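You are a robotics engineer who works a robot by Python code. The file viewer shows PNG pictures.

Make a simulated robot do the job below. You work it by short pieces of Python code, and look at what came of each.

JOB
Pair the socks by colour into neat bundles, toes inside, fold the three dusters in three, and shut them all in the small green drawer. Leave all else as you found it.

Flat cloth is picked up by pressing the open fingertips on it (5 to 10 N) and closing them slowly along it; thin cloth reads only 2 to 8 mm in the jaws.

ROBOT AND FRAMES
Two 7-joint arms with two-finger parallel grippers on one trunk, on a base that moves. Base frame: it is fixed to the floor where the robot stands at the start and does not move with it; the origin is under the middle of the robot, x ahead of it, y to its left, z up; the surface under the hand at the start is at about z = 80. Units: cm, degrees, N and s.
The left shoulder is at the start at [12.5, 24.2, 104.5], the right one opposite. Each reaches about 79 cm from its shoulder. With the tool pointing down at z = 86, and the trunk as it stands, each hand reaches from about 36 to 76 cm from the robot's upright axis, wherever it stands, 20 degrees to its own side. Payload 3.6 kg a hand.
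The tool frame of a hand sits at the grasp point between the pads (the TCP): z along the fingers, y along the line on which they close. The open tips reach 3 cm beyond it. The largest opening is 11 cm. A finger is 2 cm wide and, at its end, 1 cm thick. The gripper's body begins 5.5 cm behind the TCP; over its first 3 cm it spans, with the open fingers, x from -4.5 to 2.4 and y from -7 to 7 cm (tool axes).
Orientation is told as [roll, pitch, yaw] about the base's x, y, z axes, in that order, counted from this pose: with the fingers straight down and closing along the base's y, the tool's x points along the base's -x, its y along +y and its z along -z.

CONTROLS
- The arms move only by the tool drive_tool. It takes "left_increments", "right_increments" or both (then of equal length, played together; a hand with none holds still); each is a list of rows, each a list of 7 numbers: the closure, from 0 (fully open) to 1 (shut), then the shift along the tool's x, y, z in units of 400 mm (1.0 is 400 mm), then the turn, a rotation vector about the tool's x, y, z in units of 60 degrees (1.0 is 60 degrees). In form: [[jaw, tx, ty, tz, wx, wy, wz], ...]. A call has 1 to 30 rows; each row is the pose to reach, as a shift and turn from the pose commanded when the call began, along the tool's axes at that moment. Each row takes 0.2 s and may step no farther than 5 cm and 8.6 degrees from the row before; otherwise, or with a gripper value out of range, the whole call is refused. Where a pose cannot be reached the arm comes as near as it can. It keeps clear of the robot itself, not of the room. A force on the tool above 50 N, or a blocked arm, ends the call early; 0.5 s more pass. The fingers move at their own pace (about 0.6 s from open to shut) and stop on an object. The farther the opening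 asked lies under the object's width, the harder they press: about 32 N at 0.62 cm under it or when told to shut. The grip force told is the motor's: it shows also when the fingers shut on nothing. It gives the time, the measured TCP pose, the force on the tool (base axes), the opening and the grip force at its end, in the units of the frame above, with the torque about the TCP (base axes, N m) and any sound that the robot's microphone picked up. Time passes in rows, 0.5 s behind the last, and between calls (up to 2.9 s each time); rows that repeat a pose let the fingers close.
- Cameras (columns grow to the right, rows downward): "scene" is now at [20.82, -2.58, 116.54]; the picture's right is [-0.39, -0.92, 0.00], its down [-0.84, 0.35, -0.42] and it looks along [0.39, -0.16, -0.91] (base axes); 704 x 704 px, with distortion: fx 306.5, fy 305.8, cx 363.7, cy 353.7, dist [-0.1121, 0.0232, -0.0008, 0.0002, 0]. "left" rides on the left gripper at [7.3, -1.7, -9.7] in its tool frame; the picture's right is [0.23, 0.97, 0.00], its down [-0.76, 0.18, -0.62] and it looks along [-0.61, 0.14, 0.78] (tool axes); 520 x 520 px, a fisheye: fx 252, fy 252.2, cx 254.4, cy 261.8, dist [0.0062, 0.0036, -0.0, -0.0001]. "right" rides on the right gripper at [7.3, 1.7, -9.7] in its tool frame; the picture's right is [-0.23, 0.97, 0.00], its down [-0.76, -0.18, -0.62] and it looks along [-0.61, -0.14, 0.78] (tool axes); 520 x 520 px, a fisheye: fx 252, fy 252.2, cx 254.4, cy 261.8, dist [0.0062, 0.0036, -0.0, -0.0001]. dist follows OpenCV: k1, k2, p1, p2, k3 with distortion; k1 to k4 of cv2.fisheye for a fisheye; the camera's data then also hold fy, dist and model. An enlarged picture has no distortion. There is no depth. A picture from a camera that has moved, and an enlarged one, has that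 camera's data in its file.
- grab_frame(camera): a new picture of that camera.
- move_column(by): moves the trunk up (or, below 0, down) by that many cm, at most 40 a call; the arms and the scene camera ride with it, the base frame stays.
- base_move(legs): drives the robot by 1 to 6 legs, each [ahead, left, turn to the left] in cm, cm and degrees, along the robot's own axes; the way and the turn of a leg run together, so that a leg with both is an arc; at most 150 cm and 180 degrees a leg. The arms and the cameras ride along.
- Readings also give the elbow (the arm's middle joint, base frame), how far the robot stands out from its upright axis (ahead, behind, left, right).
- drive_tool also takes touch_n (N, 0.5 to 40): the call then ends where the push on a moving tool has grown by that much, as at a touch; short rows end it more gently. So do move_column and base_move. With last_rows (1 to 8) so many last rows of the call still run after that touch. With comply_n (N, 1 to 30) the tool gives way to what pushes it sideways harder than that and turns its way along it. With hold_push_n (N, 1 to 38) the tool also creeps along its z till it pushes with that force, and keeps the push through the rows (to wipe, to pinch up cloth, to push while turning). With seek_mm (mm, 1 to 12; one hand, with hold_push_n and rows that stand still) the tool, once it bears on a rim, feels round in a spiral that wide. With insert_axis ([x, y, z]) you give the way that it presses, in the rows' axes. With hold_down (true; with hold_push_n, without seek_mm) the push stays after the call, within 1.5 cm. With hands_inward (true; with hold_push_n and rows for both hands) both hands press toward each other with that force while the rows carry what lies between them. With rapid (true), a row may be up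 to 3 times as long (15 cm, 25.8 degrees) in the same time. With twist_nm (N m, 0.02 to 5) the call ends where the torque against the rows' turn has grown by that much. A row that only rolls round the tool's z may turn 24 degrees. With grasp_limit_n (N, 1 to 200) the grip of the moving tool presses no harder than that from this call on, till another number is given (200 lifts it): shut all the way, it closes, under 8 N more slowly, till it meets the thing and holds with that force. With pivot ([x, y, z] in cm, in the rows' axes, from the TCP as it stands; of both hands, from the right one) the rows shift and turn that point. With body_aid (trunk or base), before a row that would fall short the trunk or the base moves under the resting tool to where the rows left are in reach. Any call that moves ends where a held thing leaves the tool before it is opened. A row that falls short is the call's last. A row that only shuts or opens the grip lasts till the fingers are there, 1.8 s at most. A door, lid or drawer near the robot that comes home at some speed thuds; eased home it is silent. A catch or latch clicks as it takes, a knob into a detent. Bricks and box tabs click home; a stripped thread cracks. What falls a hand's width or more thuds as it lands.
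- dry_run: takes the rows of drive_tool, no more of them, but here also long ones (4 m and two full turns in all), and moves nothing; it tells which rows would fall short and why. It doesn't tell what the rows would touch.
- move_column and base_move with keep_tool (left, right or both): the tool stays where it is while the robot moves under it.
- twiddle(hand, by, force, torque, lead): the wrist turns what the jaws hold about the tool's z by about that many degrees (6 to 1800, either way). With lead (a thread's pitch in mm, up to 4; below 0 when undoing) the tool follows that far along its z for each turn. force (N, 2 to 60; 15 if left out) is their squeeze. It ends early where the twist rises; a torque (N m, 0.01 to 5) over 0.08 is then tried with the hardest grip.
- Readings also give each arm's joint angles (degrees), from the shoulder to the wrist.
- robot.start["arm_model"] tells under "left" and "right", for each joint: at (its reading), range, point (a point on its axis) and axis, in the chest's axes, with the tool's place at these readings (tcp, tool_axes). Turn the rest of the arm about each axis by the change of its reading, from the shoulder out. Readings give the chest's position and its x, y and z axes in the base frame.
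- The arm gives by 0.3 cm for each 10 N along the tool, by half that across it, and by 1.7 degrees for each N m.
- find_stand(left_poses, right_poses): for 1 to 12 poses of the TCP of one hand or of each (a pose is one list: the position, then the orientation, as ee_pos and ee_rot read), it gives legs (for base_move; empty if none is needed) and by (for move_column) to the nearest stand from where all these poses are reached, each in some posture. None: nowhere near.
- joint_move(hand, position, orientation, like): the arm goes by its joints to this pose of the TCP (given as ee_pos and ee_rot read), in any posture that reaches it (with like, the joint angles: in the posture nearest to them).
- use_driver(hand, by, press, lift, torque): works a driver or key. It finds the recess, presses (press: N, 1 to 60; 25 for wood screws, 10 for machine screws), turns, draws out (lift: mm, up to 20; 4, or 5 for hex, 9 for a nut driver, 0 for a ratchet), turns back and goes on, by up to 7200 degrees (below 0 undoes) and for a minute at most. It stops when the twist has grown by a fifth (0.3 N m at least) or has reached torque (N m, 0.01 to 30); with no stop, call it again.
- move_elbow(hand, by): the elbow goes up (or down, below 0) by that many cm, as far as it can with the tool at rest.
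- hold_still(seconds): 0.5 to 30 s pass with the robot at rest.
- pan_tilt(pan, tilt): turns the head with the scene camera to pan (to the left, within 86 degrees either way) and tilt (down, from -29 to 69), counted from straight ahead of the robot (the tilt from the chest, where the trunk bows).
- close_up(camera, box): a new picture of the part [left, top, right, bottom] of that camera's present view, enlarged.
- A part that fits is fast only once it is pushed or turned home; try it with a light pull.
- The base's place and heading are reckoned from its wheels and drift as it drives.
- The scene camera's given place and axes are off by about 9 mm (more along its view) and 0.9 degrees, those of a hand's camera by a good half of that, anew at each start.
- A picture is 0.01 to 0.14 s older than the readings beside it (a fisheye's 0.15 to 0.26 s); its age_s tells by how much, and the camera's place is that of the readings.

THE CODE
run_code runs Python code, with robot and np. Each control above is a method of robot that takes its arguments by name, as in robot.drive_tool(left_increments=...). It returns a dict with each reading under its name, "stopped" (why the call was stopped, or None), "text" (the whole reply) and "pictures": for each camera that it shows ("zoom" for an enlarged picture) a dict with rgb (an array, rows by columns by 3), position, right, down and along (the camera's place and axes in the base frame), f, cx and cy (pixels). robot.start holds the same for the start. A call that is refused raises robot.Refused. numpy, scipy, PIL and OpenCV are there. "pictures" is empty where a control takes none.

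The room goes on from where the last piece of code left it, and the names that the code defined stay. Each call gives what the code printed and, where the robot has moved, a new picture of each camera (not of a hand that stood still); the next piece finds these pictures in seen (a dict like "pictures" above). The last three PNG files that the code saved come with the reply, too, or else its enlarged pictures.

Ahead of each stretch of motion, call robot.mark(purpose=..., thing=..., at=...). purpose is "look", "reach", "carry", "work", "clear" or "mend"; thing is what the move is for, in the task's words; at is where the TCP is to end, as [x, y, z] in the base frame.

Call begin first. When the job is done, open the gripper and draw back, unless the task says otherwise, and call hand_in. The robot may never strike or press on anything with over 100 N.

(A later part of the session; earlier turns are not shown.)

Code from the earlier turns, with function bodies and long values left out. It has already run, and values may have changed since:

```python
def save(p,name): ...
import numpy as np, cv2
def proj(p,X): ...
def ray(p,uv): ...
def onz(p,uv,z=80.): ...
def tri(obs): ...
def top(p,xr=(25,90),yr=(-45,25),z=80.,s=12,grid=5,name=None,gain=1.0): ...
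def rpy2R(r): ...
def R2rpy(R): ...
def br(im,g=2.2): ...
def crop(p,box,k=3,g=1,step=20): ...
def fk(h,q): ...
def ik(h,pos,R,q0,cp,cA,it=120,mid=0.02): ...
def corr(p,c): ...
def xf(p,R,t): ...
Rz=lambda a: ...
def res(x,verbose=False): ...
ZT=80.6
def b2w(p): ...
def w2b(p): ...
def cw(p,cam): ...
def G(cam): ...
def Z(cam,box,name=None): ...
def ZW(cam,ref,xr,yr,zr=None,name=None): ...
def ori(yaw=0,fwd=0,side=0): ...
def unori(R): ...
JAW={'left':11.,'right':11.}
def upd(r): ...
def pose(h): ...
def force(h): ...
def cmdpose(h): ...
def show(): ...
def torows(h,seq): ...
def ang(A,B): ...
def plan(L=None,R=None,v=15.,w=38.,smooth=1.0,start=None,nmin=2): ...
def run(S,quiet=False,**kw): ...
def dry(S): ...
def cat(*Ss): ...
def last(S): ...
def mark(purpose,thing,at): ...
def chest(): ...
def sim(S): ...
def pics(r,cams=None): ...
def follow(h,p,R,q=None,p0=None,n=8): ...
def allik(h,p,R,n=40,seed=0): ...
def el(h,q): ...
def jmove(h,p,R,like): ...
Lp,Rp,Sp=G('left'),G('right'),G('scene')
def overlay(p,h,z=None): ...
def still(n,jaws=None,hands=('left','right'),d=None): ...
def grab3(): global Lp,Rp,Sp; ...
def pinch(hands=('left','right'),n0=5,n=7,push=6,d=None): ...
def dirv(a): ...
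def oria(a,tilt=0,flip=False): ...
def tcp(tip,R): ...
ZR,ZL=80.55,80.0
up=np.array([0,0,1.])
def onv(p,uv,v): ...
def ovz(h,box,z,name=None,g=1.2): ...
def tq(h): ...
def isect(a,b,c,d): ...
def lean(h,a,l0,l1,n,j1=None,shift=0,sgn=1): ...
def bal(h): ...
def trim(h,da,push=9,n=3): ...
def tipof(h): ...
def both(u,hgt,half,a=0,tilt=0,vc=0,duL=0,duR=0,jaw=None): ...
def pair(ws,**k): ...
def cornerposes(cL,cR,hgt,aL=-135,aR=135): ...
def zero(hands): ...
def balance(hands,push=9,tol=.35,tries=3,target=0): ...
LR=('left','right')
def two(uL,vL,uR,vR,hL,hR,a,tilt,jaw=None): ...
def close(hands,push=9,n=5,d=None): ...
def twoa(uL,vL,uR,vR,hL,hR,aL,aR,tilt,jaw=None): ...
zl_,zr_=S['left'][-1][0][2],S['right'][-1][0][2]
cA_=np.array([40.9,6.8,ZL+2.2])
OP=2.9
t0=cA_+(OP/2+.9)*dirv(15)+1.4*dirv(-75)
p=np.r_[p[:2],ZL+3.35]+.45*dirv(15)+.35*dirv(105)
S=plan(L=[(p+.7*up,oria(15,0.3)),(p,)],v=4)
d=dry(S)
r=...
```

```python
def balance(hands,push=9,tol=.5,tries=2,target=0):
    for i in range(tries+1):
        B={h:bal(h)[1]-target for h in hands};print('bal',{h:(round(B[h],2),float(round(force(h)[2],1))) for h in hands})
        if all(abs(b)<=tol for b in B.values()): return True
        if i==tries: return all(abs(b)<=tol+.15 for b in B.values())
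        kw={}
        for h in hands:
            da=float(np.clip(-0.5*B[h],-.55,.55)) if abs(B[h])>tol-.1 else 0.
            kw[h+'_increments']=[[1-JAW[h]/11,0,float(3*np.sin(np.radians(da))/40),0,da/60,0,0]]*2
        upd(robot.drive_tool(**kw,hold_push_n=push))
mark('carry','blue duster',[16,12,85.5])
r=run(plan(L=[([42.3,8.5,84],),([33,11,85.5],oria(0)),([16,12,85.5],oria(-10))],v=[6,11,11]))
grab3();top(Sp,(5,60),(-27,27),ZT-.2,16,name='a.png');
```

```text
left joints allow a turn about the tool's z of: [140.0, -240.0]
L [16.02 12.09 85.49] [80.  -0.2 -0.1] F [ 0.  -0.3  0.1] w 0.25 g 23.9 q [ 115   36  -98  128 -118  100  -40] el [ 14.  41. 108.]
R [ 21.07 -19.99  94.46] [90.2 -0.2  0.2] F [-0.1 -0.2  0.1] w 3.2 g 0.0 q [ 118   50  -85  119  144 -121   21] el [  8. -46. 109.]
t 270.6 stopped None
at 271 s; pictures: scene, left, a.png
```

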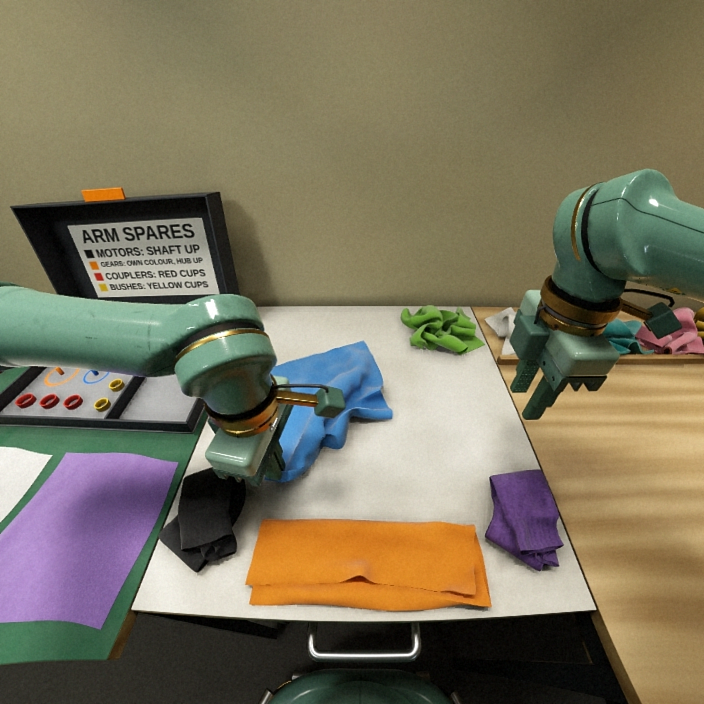

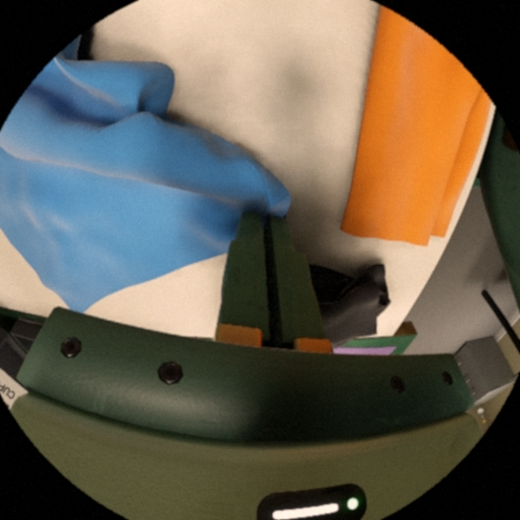

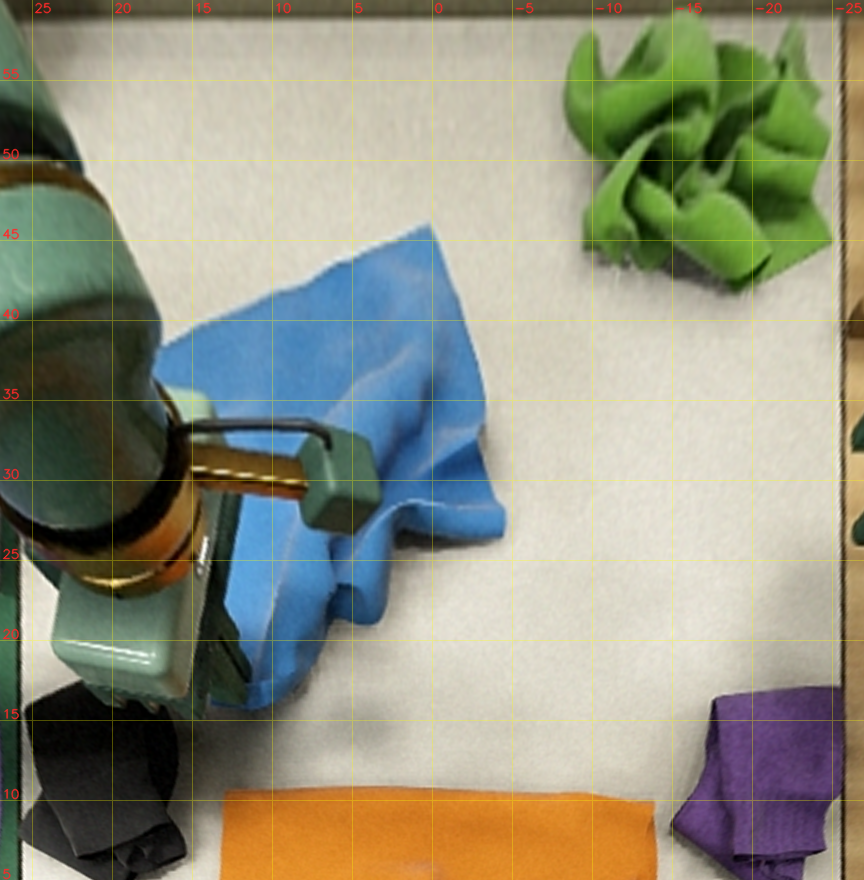

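```python
z=Z('scene',[265,335,425,495]);save(br(z['rgb'],1.3),'a.png')
z=Z('left',[20,0,320,300]);save(br(z['rgb'],1.3),'b.png')
z=Z('right',[60,250,240,400]);save(br(z['rgb'],1.3),'c.png')
```

```text
at 271 s; pictures: a.png, b.png, c.png
```

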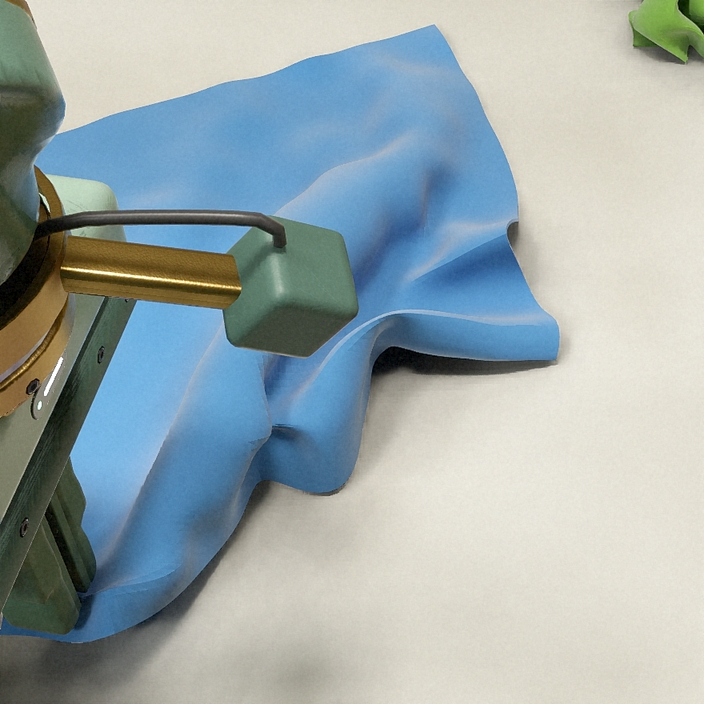

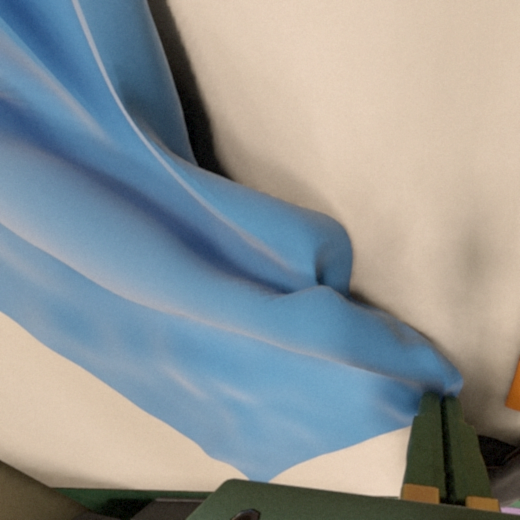

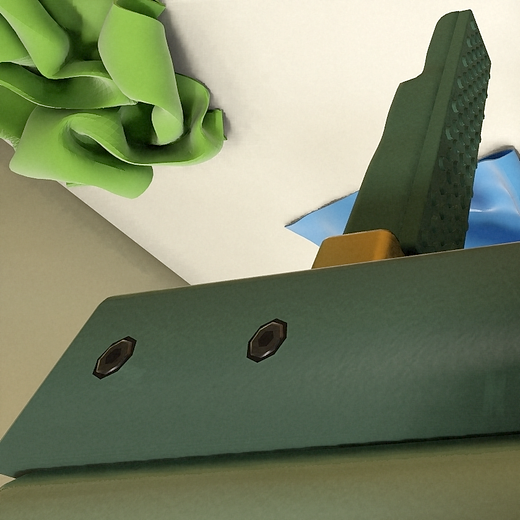

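```python
mark('work','blue duster, shake out',[26,11,106])
S=plan(L=[([19,12,95],),([26,11,106],)],v=13);d=dry(S)
if 'every row' in d['text']:
    r=run(S);z=Z('scene',[220,270,440,490]);save(br(z['rgb'],1.3),'a.png')
```

```text
dry 11 rows: every row is in reach
left joints allow a turn about the tool's z of: [90.0, -270.0]
L [ 26.01  10.95 106.01] [79.7 -0.3 -0.1] F [0.1 0.3 0.4] w 0.25 g 23.7 q [ 139   26  -96   91 -102  121  -76] el [ 12.  36. 120.]
R [ 21.07 -19.98  94.46] [90.2 -0.2  0.2] F [ 0.1 -0.2  0. ] w 3.2 g 0.1 q [ 118   50  -85  119  144 -121   21] el [  8. -46. 109.]
t 273.2 stopped None
at 274 s; pictures: scene, left, a.png
```

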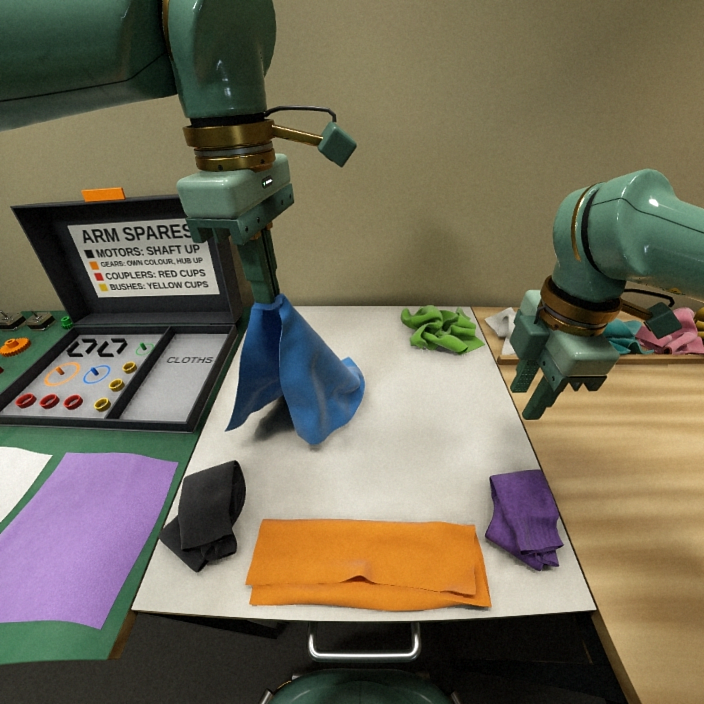

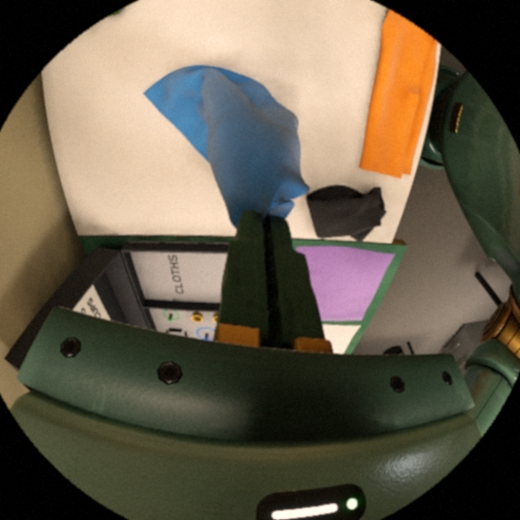

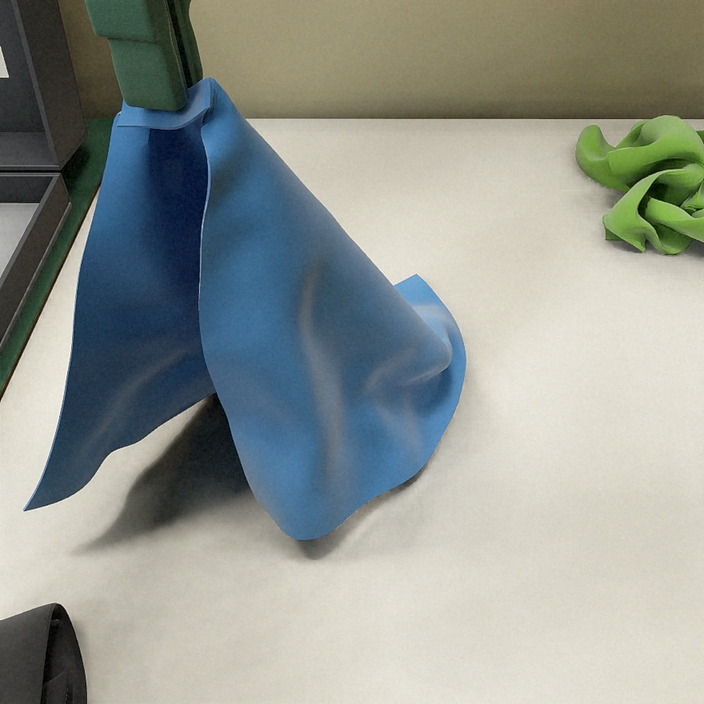

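```python
mark('work','blue duster, lay out',[18,12,85.5])
Rt=ori(80,12,-15)
S=plan(L=[([28,5,111],ori(80,8,-8)),([30,-8,111],Rt),([29,-7,104.5],Rt),([23,4,96],ori(80,3,-5)),([18,12,85.5],ori(80))],R=[([19,-28,94.5],),([18,-32,94.5],),([18,-32,94.5],),([18,-29,94.5],),([19,-25,93],)],v=[12,12,9,12,11])
d=dry(S)
if 'every row' in d['text']:
    r=run(S);grab3();top(Sp,(5,60),(-27,27),ZT-.2,16,name='a.png')
```

```text
dry 28 rows: every row is in reach
left joints allow a turn about the tool's z of: [130.0, -240.0] | right joints allow a turn about the tool's z of: [180.0, -220.0]
L [18.04 11.98 85.45] [80.3  0.1 -0. ] F [-0.2 -0.2  0.1] w 0.25 g 23.6 q [ 116   35 -100  123 -117   99  -42] el [ 14.  40. 108.]
R [ 19.03 -25.01  92.94] [90.1 -0.1  0.2] F [ 0.  -0.5  0. ] w 3.2 g 0.0 q [ 115   61  -84  124  142 -121   16] el [  4. -49. 107.]
t 280.3 stopped None
at 280 s; pictures: scene, right, left, a.png
```

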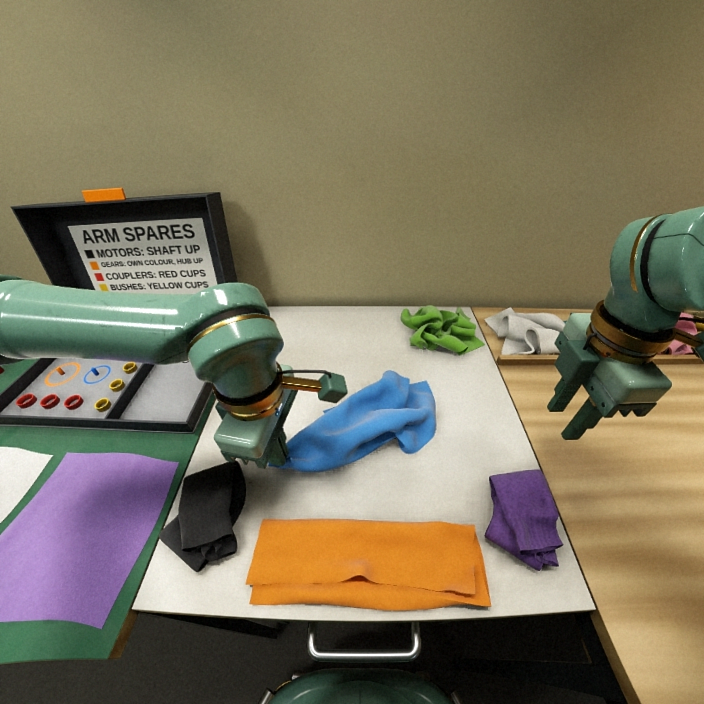

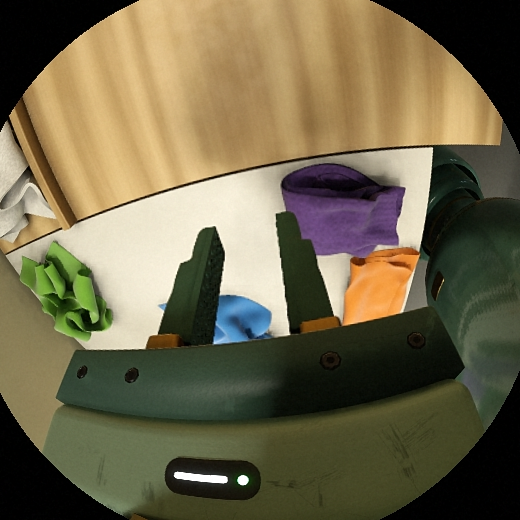

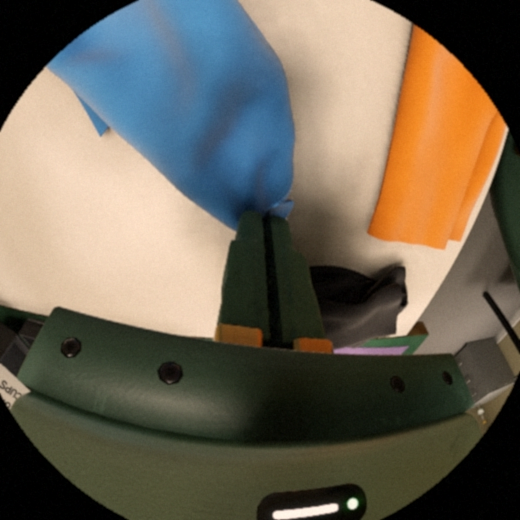

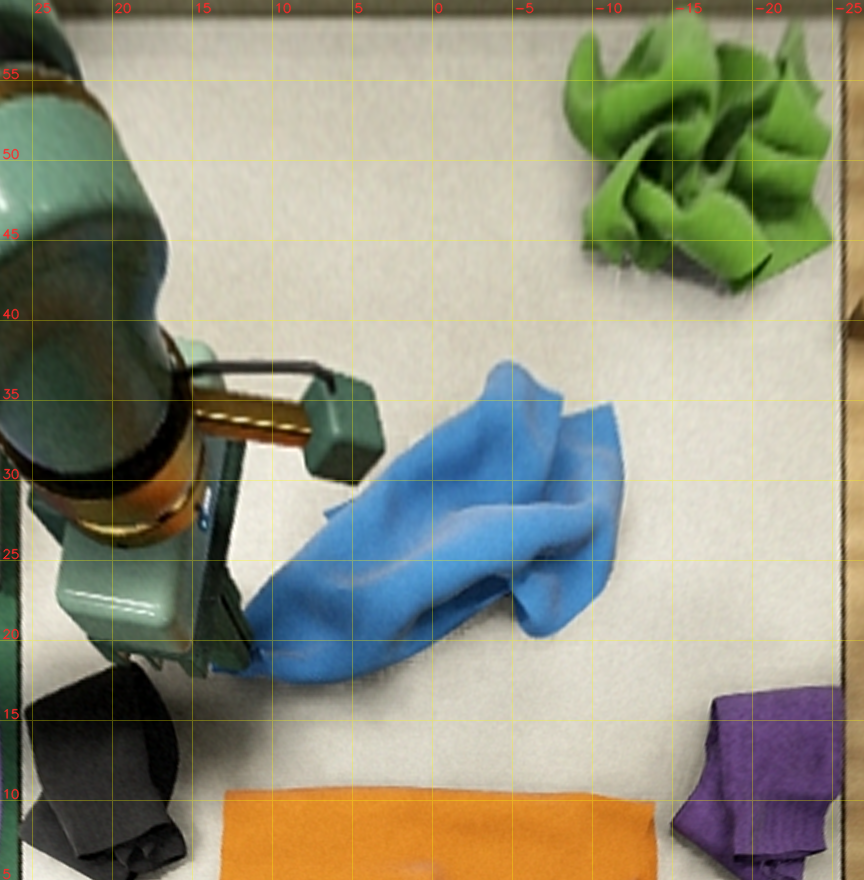

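```python
mark('mend','blue duster, lay out',[43,9,87])
S=plan(L=[([21,6,98],ori(95)),([17,0,118],ori(130,20,-10))],v=14,w=38)
d=dry(S)
if 'every row' in d['text']:
    r=run(S);z=Z('scene',[200,150,540,520]);save(br(z['rgb'],1.3),'a.png')
```

```text
dry 15 rows: every row is in reach
left joints allow a turn about the tool's z of: [170.0, -200.0]
L [ 16.98  -0.05 117.96] [130.1  19.9  -9.6] F [-0.1  0.  -0.1] w 0.25 g 23.3 q [ 148   15  -75   95 -108  121   -1] el [ 10.  30. 125.]
R [ 19.   -25.01  92.98] [90.1 -0.1  0.2] F [ 0.2 -0.1 -0.1] w 3.2 g 0.0 q [ 115   61  -84  125  143 -122   16] el [  4. -49. 107.]
t 283.9 stopped None
at 285 s; pictures: scene, left, a.png
```

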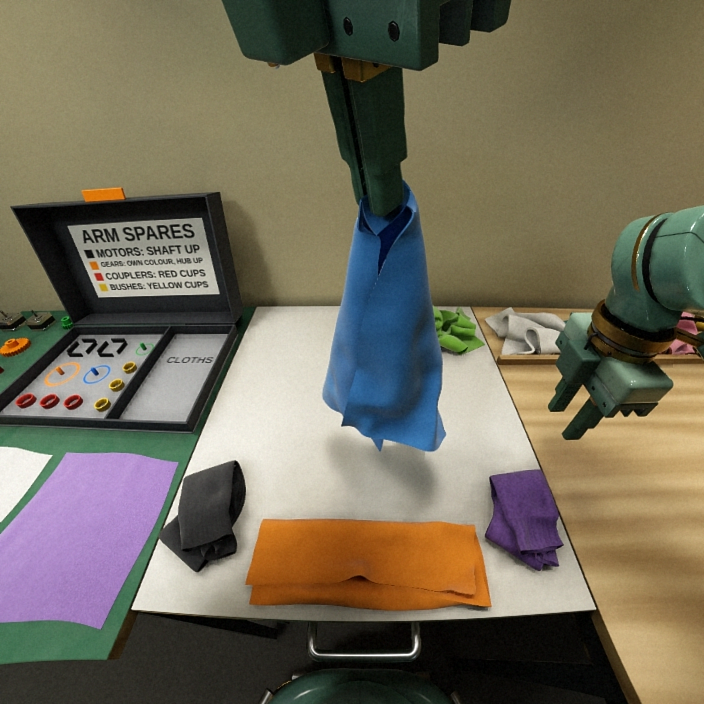

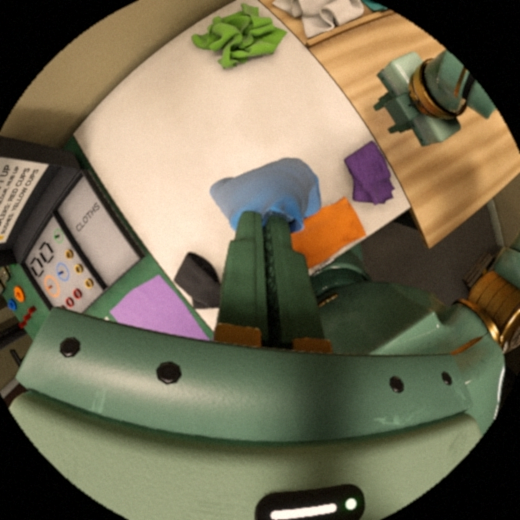

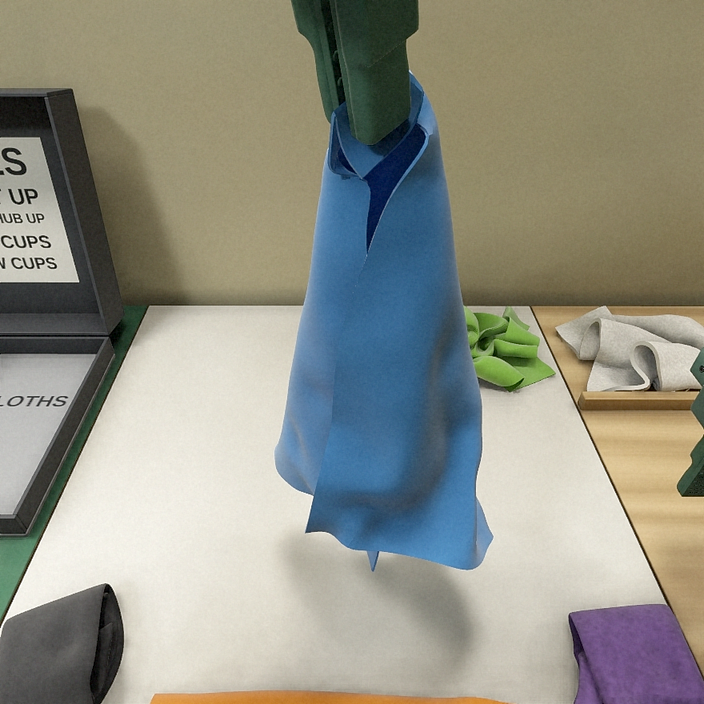

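```python
def orip(head,down): return Rz(head)@ori(0,90-down)
print(orip(30,15)[:,2],orip(30,15)[:,0])
mark('reach','blue duster, second corner',[26,-10,96])
S=plan(L=[([26,3,118],ori(190,22,-10)),([35,5,118],ori(250,25,-10))],R=[([22,-19,96],ori(55,35,15)),([25,-11,96],orip(30,15),3.0)],v=12,w=38)
sim(S);d=dry(S)
if 'every row' in d['text']:
    r=run(S);grab3();zs=Z('scene',[270,200,470,400]);save(br(zs['rgb'],1.3),'a.png')
```

```text
[ 0.84  0.48 -0.26] [-0.22 -0.13 -0.97]
left max err 0.03 q [ 136.   13.  -75.   68. -130.  122.   88.] elbow [ 14.  29. 120.]
right max err 2.27 q [ 61.  50. -48. 142.  40. -69.  70.] elbow [  3. -46.  90.]
dry 18 rows: right hand would fall short: row 12, 13, 14, 15, 16, 17, 18 (row 12: joint 4 at its end (1 is at the shoulder); short by 1.0 cm and 6.0 degrees; the last pose is in reach with the trunk moved by 5.0 cm; with body_aid the robot looks for a place from which the rows are in reach)
at 286 s; pictures: scene
```

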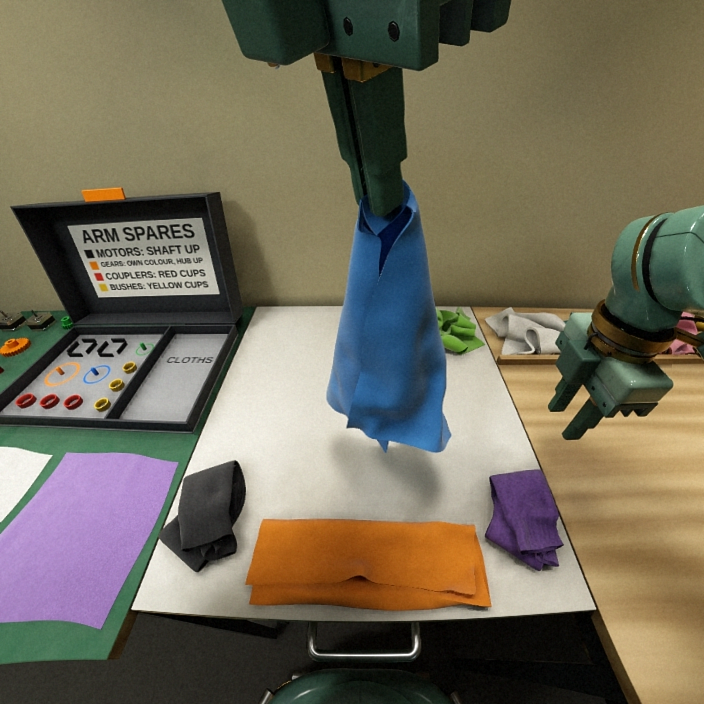

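```python
S=plan(L=[([28,3,118],ori(195,22,-10)),([39,6,117.5],ori(262,28,-10))],R=[([25,-19,96],ori(70,30,22)),([29,-9,96],orip(45,18),3.0)],v=12,w=38)
sim(S);d=dry(S)
if 'every row' in d['text']:
    r=run(S);grab3();zs=Z('scene',[270,200,470,400]);save(br(zs['rgb'],1.3),'a.png')
```

```text
left max err 0.02 q [ 133.   11.  -74.   61. -134.  118.   96.] elbow [ 14.  28. 119.]
right max err 0.03 q [ 78.  55. -63. 132.  51. -47.  55.] elbow [  5. -48.  96.]
dry 20 rows: every row is in reach
left joints allow a turn about the tool's z of: [270.0, -90.0] | right joints allow a turn about the tool's z of: [140.0, -310.0]
L [ 38.99   5.87 117.5 ] [-98.3  28.2 -10.2] F [-0.2  0.1  0.3] w 0.25 g 23.1 q [ 133   11  -74   61 -134  118   96] el [ 14.  28. 119.]
R [28.98 -9.03 96.02] [72.4 42.1 64.8] F [ 0.  -0.3  0.1] w 2.9 g 0.0 q [ 77  55 -62 133  52 -48  55] el [  5. -48.  96.]
t 292.0 stopped None
at 295 s; pictures: scene, right, left, a.png
```

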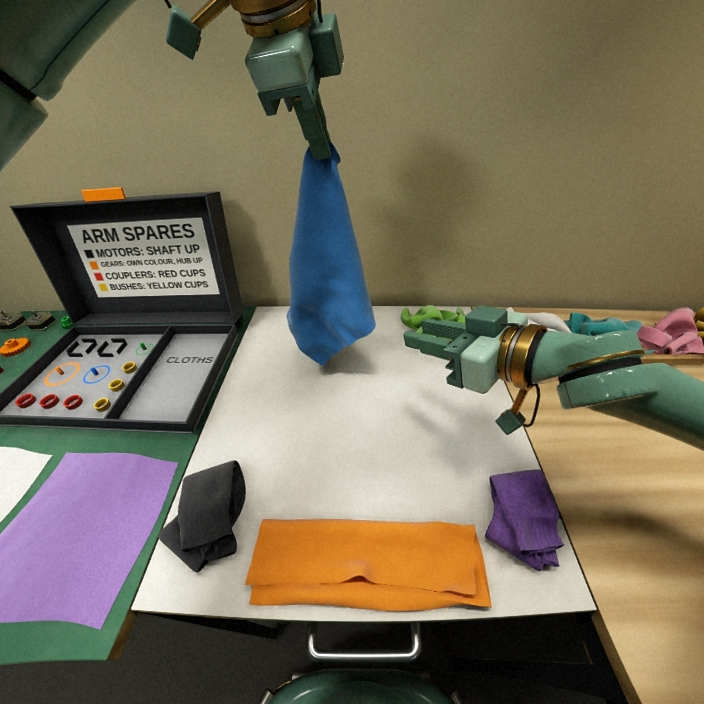

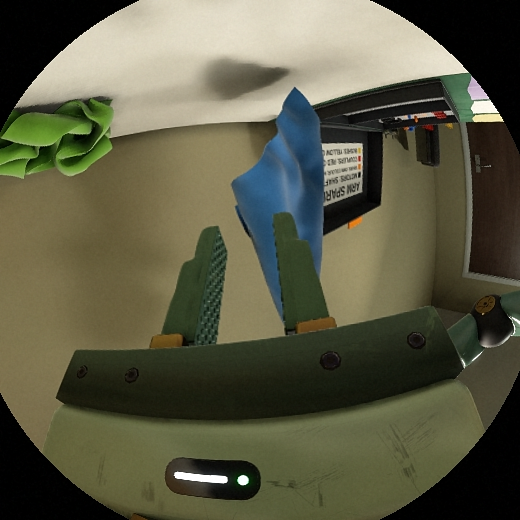

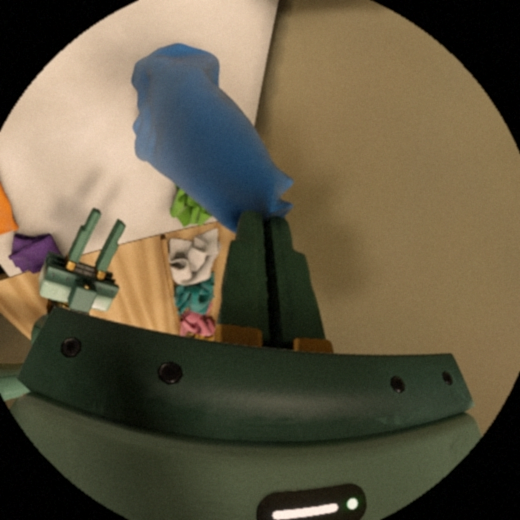

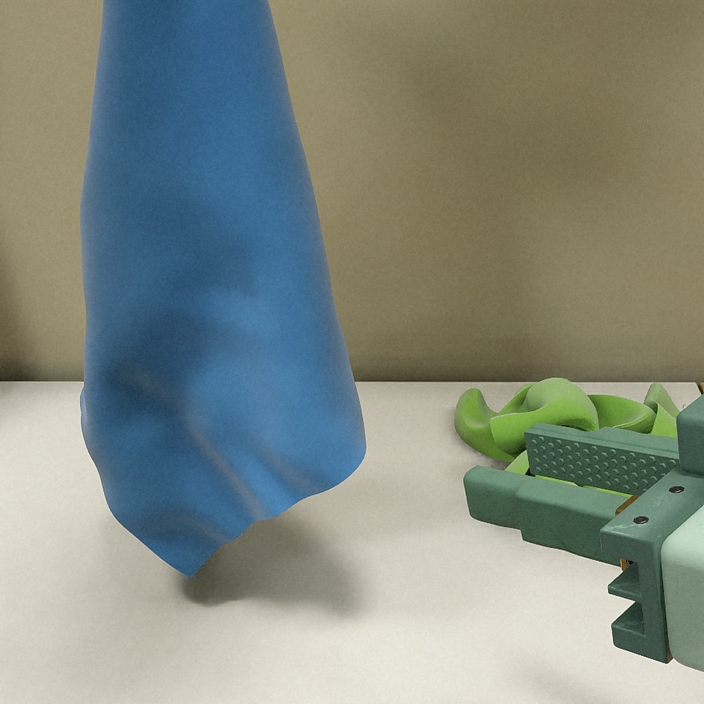

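```python
zr=Z('right',[190,80,370,260]);save(br(zr['rgb'],1.5)[::-1,::-1].copy(),'a.png')
zl=Z('left',[110,20,320,230]);save(br(zl['rgb'],1.2),'b.png')
print(tri([(Rp,(295,87)),(Sp,(324,364))]),tri([(Rp,(232,182)),(Sp,(374,329))]))
```

```text
(array([35.95,  7.07, 83.1 ]), [0.12, 0.12]) (array([36.61, -2.21, 91.52]), [0.97, 0.97])
at 295 s; pictures: a.png, b.png
```

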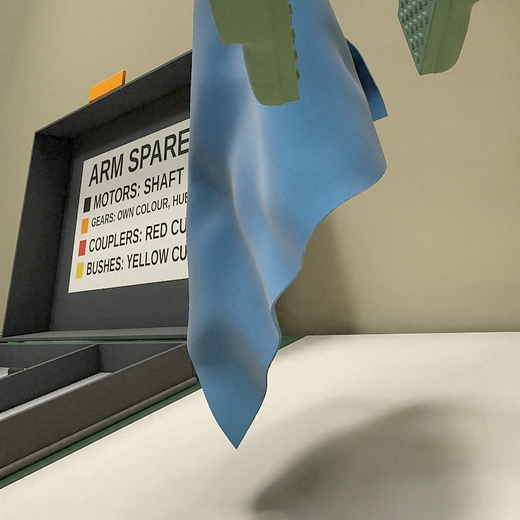

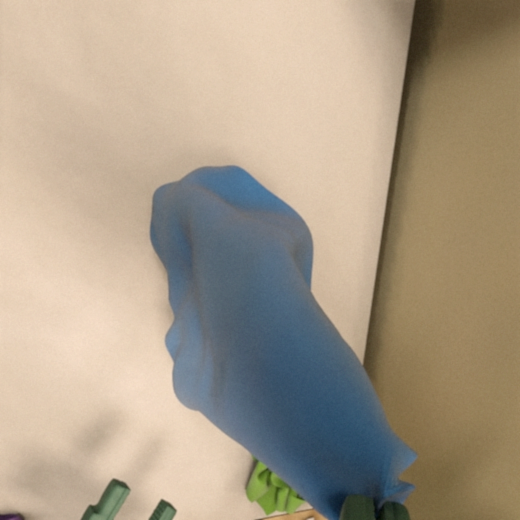

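```python
mark('work','blue duster, second corner',[39,5,118])
r=run(plan(L=[([39.5,5,118],ori(207,28,-10))],w=32))
grab3();zs=Z('scene',[280,230,440,390]);save(br(zs['rgb'],1.5),'a.png')
zr=Z('right',[170,80,370,280]);save(br(zr['rgb'],1.5),'b.png')
```

```text
left joints allow a turn about the tool's z of: [220.0, -140.0]
L [ 39.51   5.01 118.05] [-152.9   28.   -10.2] F [0.4 0.3 0.1] w 0.25 g 23.6 q [ 137    9  -81   56 -124  113   43] el [ 14.  27. 121.]
R [28.96 -9.03 96.02] [72.5 42.1 64.8] F [ 0.2 -0.   0.3] w 2.9 g 0.1 q [ 77  55 -62 133  52 -48  54] el [  5. -48.  96.]
t 298.1 stopped None
at 301 s; pictures: scene, left, a.png, b.png
```

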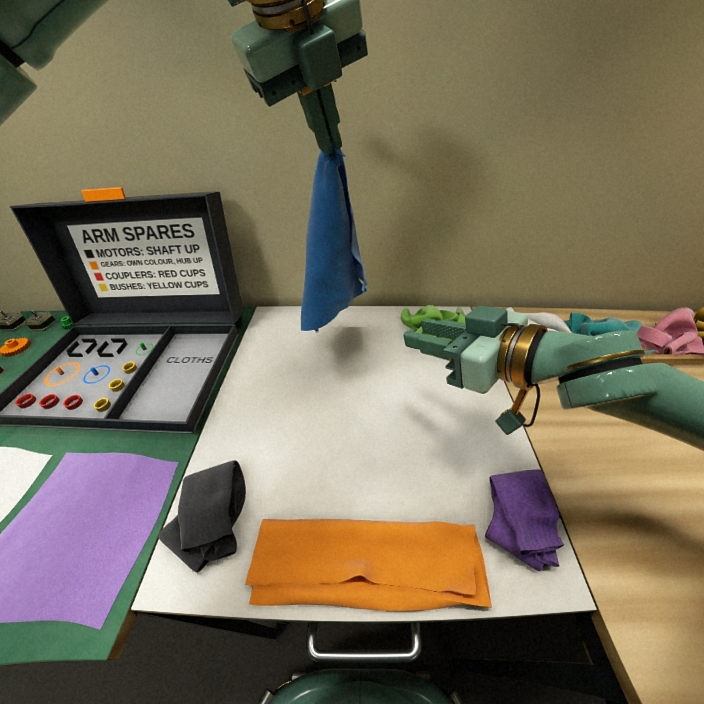

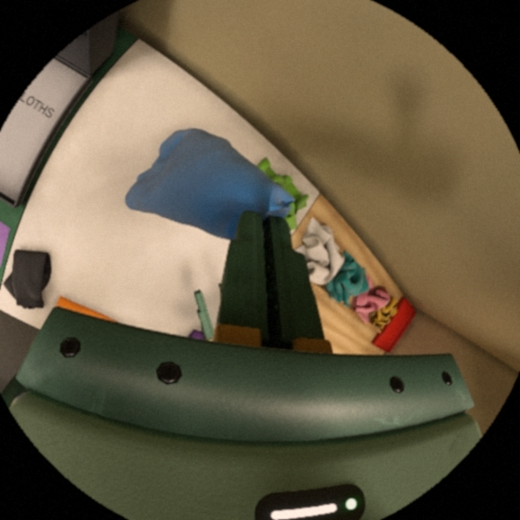

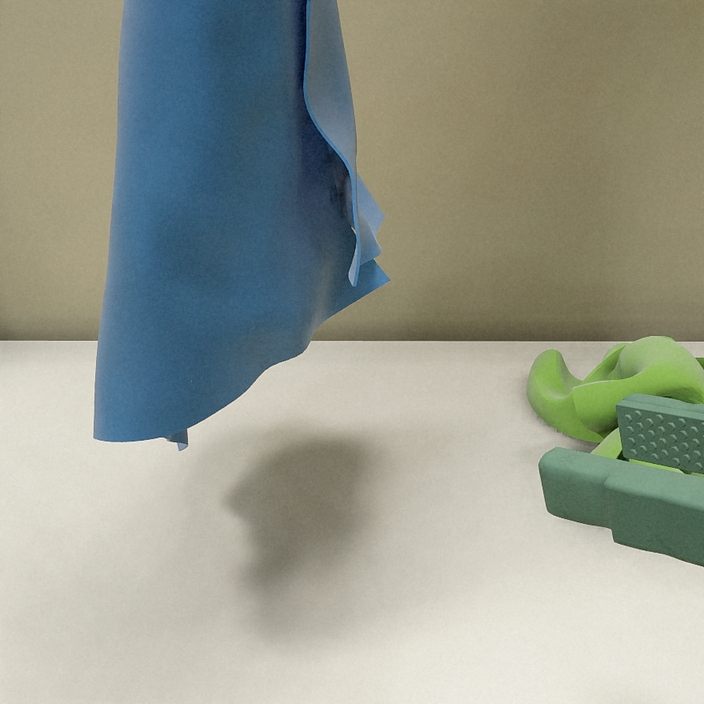

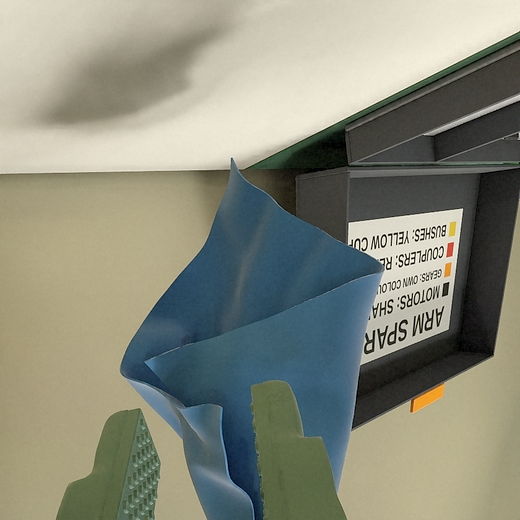

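```python
zs=Z('scene',[320,240,400,320]);a=br(zs['rgb'],1.5);save(crop(a,(0,0,704,704),1,1,50),'a.png')
zr=Z('right',[200,180,300,280]);b=br(zr['rgb'],1.7);save(crop(b,(0,0,520,520),1.4,1,50),'b.png')
```

```text
at 301 s; pictures: a.png, b.png
```

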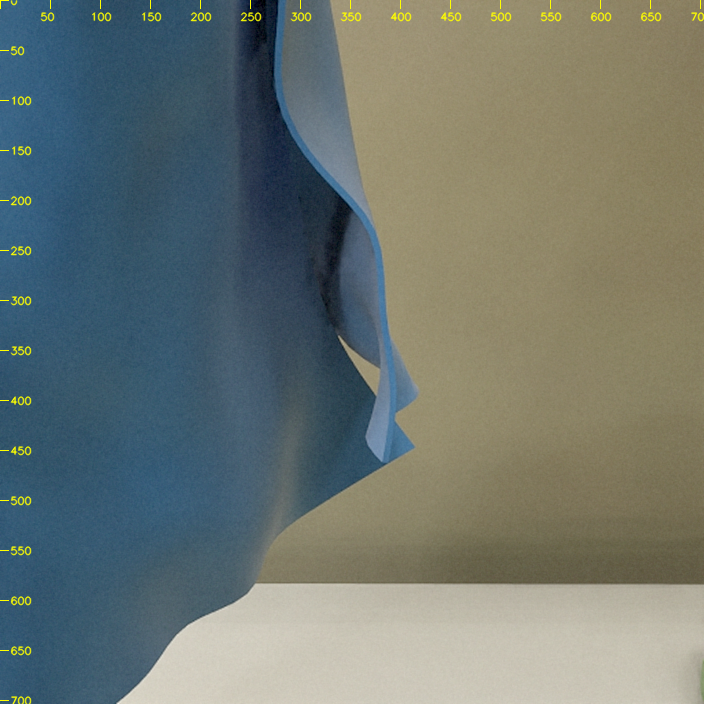

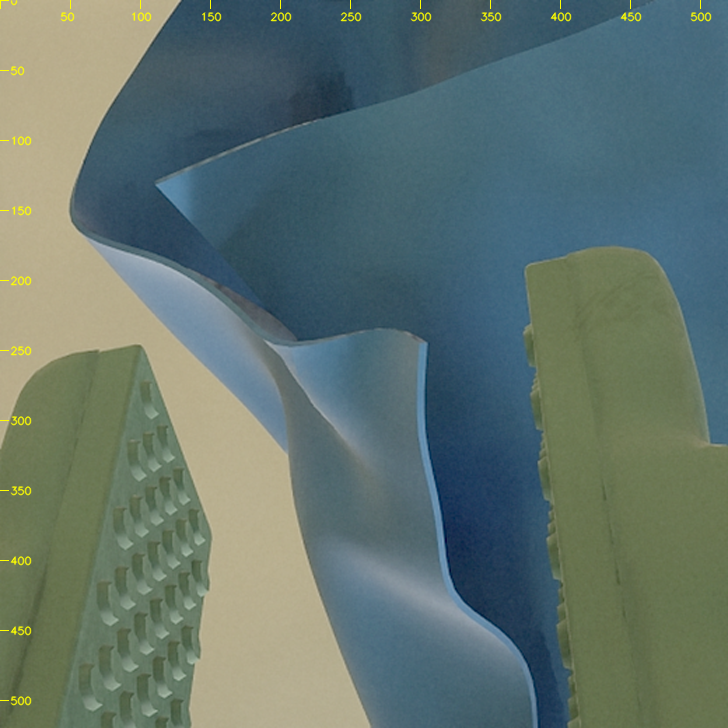

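```python
B,e=tri([(zs,(386,461)),(zr,(304,244))]);print('B',B,e)
print('D',tri([(zs,(415,447)),(zr,(111,130))]))
print('edge kink',tri([(zs,(370,222)),(zr,(322,420))]),tri([(zs,(282,105)),(zr,(378,480))]))
print('bottom edge',tri([(zs,(366,438)),(zr,(272,235))]),tri([(zs,(382,365)),(zr,(205,246))]),tri([(zs,(418,395)),(zr,(52,160))]))
print(tipof('right'),tipof('left'))
```

```text
B [38.04 -0.03 96.71] [0.12, 0.12]
D (array([42.96, -0.62, 94.08]), [0.13, 0.13])
edge kink (array([ 39.02,   0.26, 100.72]), [0.1, 0.1]) (array([ 39.19,   1.67, 102.72]), [0.15, 0.15])
bottom edge (array([39.23,  0.26, 96.55]), [0.22, 0.22]) (array([41.35,  0.01, 96.79]), [0.17, 0.17]) (array([44.85, -0.9 , 94.38]), [0.41, 0.41])
[30.97 -7.02 95.07] [ 40.92   4.55 115.44]
at 301 s; pictures: none, as the robot has not moved
```

```python
R_=orip(12,14);tg=np.array([40.2,-0.15,97.7]);dv=R_[:,2]
mark('reach','blue duster, second corner',tg-3*dv)
S=plan(R=[tcp(tg-3.8*dv+[0,-.3,0],R_)+(2.4,)],v=9,w=30);d=dry(S)
if 'every row' in d['text']:
    r=run(S)
    zs=Z('scene',[320,240,400,320]);a=br(zs['rgb'],1.5);save(crop(a,(0,0,704,704),1,1,50),'a.png')
    zr=Z('right',[190,150,320,280]);b=br(zr['rgb'],1.7);save(crop(b,(0,0,520,520),1.4,1,50),'b.png')
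```

```text
dry 8 rows: every row is in reach
right joints allow a turn about the tool's z of: [130.0, -340.0]
L [ 39.5    5.03 118.04] [-152.9   27.9  -10.2] F [0.  0.1 0.3] w 0.25 g 23.2 q [ 137    9  -81   56 -124  113   43] el [ 14.  27. 121.]
R [33.83 -1.79 99.38] [41.7 72.  40.4] F [0.3 0.2 0.3] w 2.6 g 0.1 q [  78   19  -62  122   34 -107   94] el [ 14. -31.  91.]
t 302.5 stopped None
at 303 s; pictures: scene, right, a.png, b.png
```

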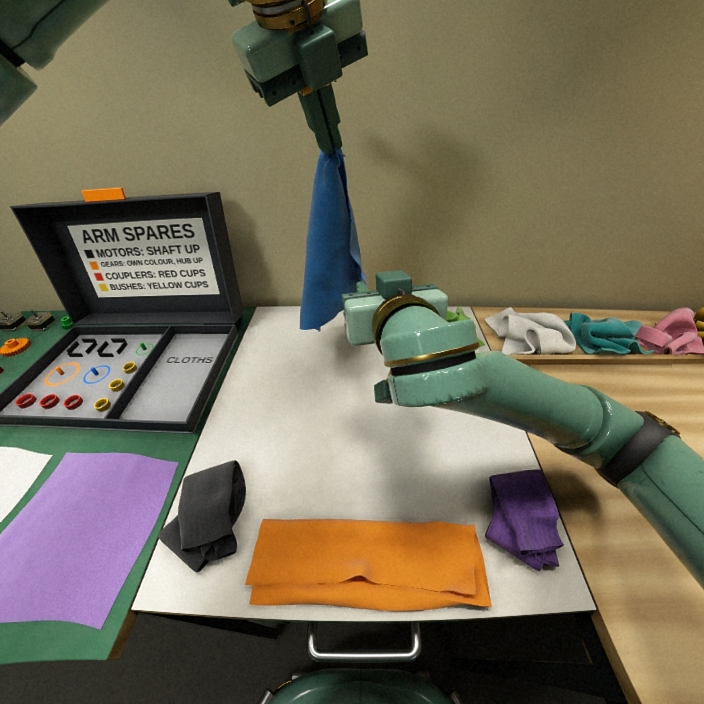

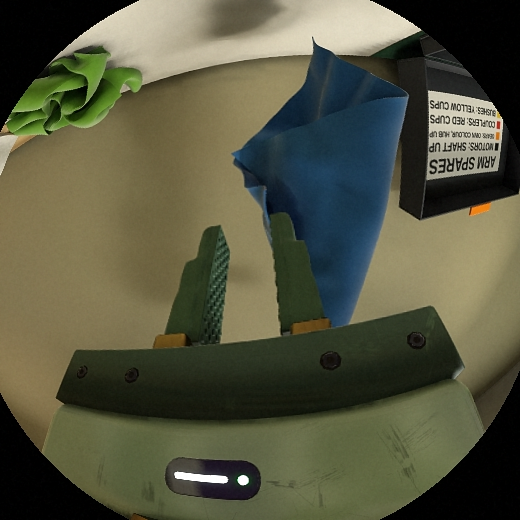

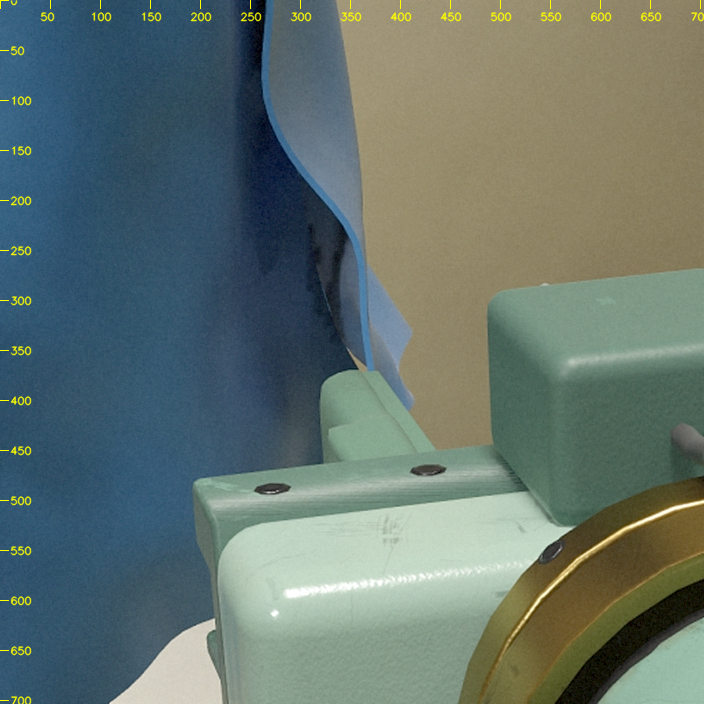

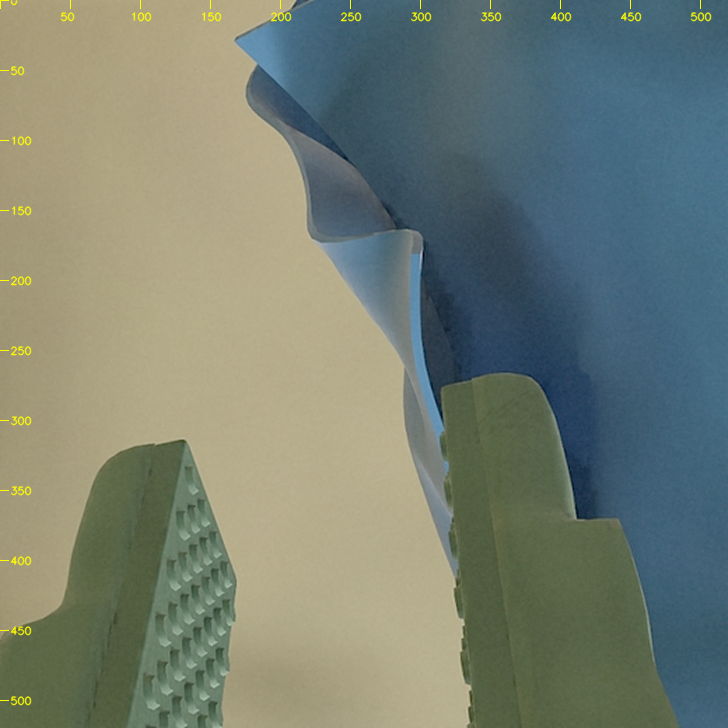

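```python
p,Rc=pose('right')
for uv,u in(((297,177),38.04),((315,310),38.6)):
    d_=ray(zr,uv)[0];X=zr['position']+d_*(u-zr['position'][0])/d_[0];print(X,Rc.T@(X-p))
S=plan(R=[(p+Rc@[0,.45,1.0],),(p+Rc@[0.2,.3,3.9],)],v=4);r=run(S,quiet=True)
zr=Z('right',[190,150,320,280]);b=br(zr['rgb'],1.7);save(crop(b,(0,0,520,520),1.4,1,50),'b.png')
```

```text
[38.04  0.63 96.69] [1.53 1.5  5.12]
[38.6   0.58 99.14] [-0.97  1.34  5.07]
right joints allow a turn about the tool's z of: [140.0, -340.0]
at 305 s; pictures: scene, right, b.png
```

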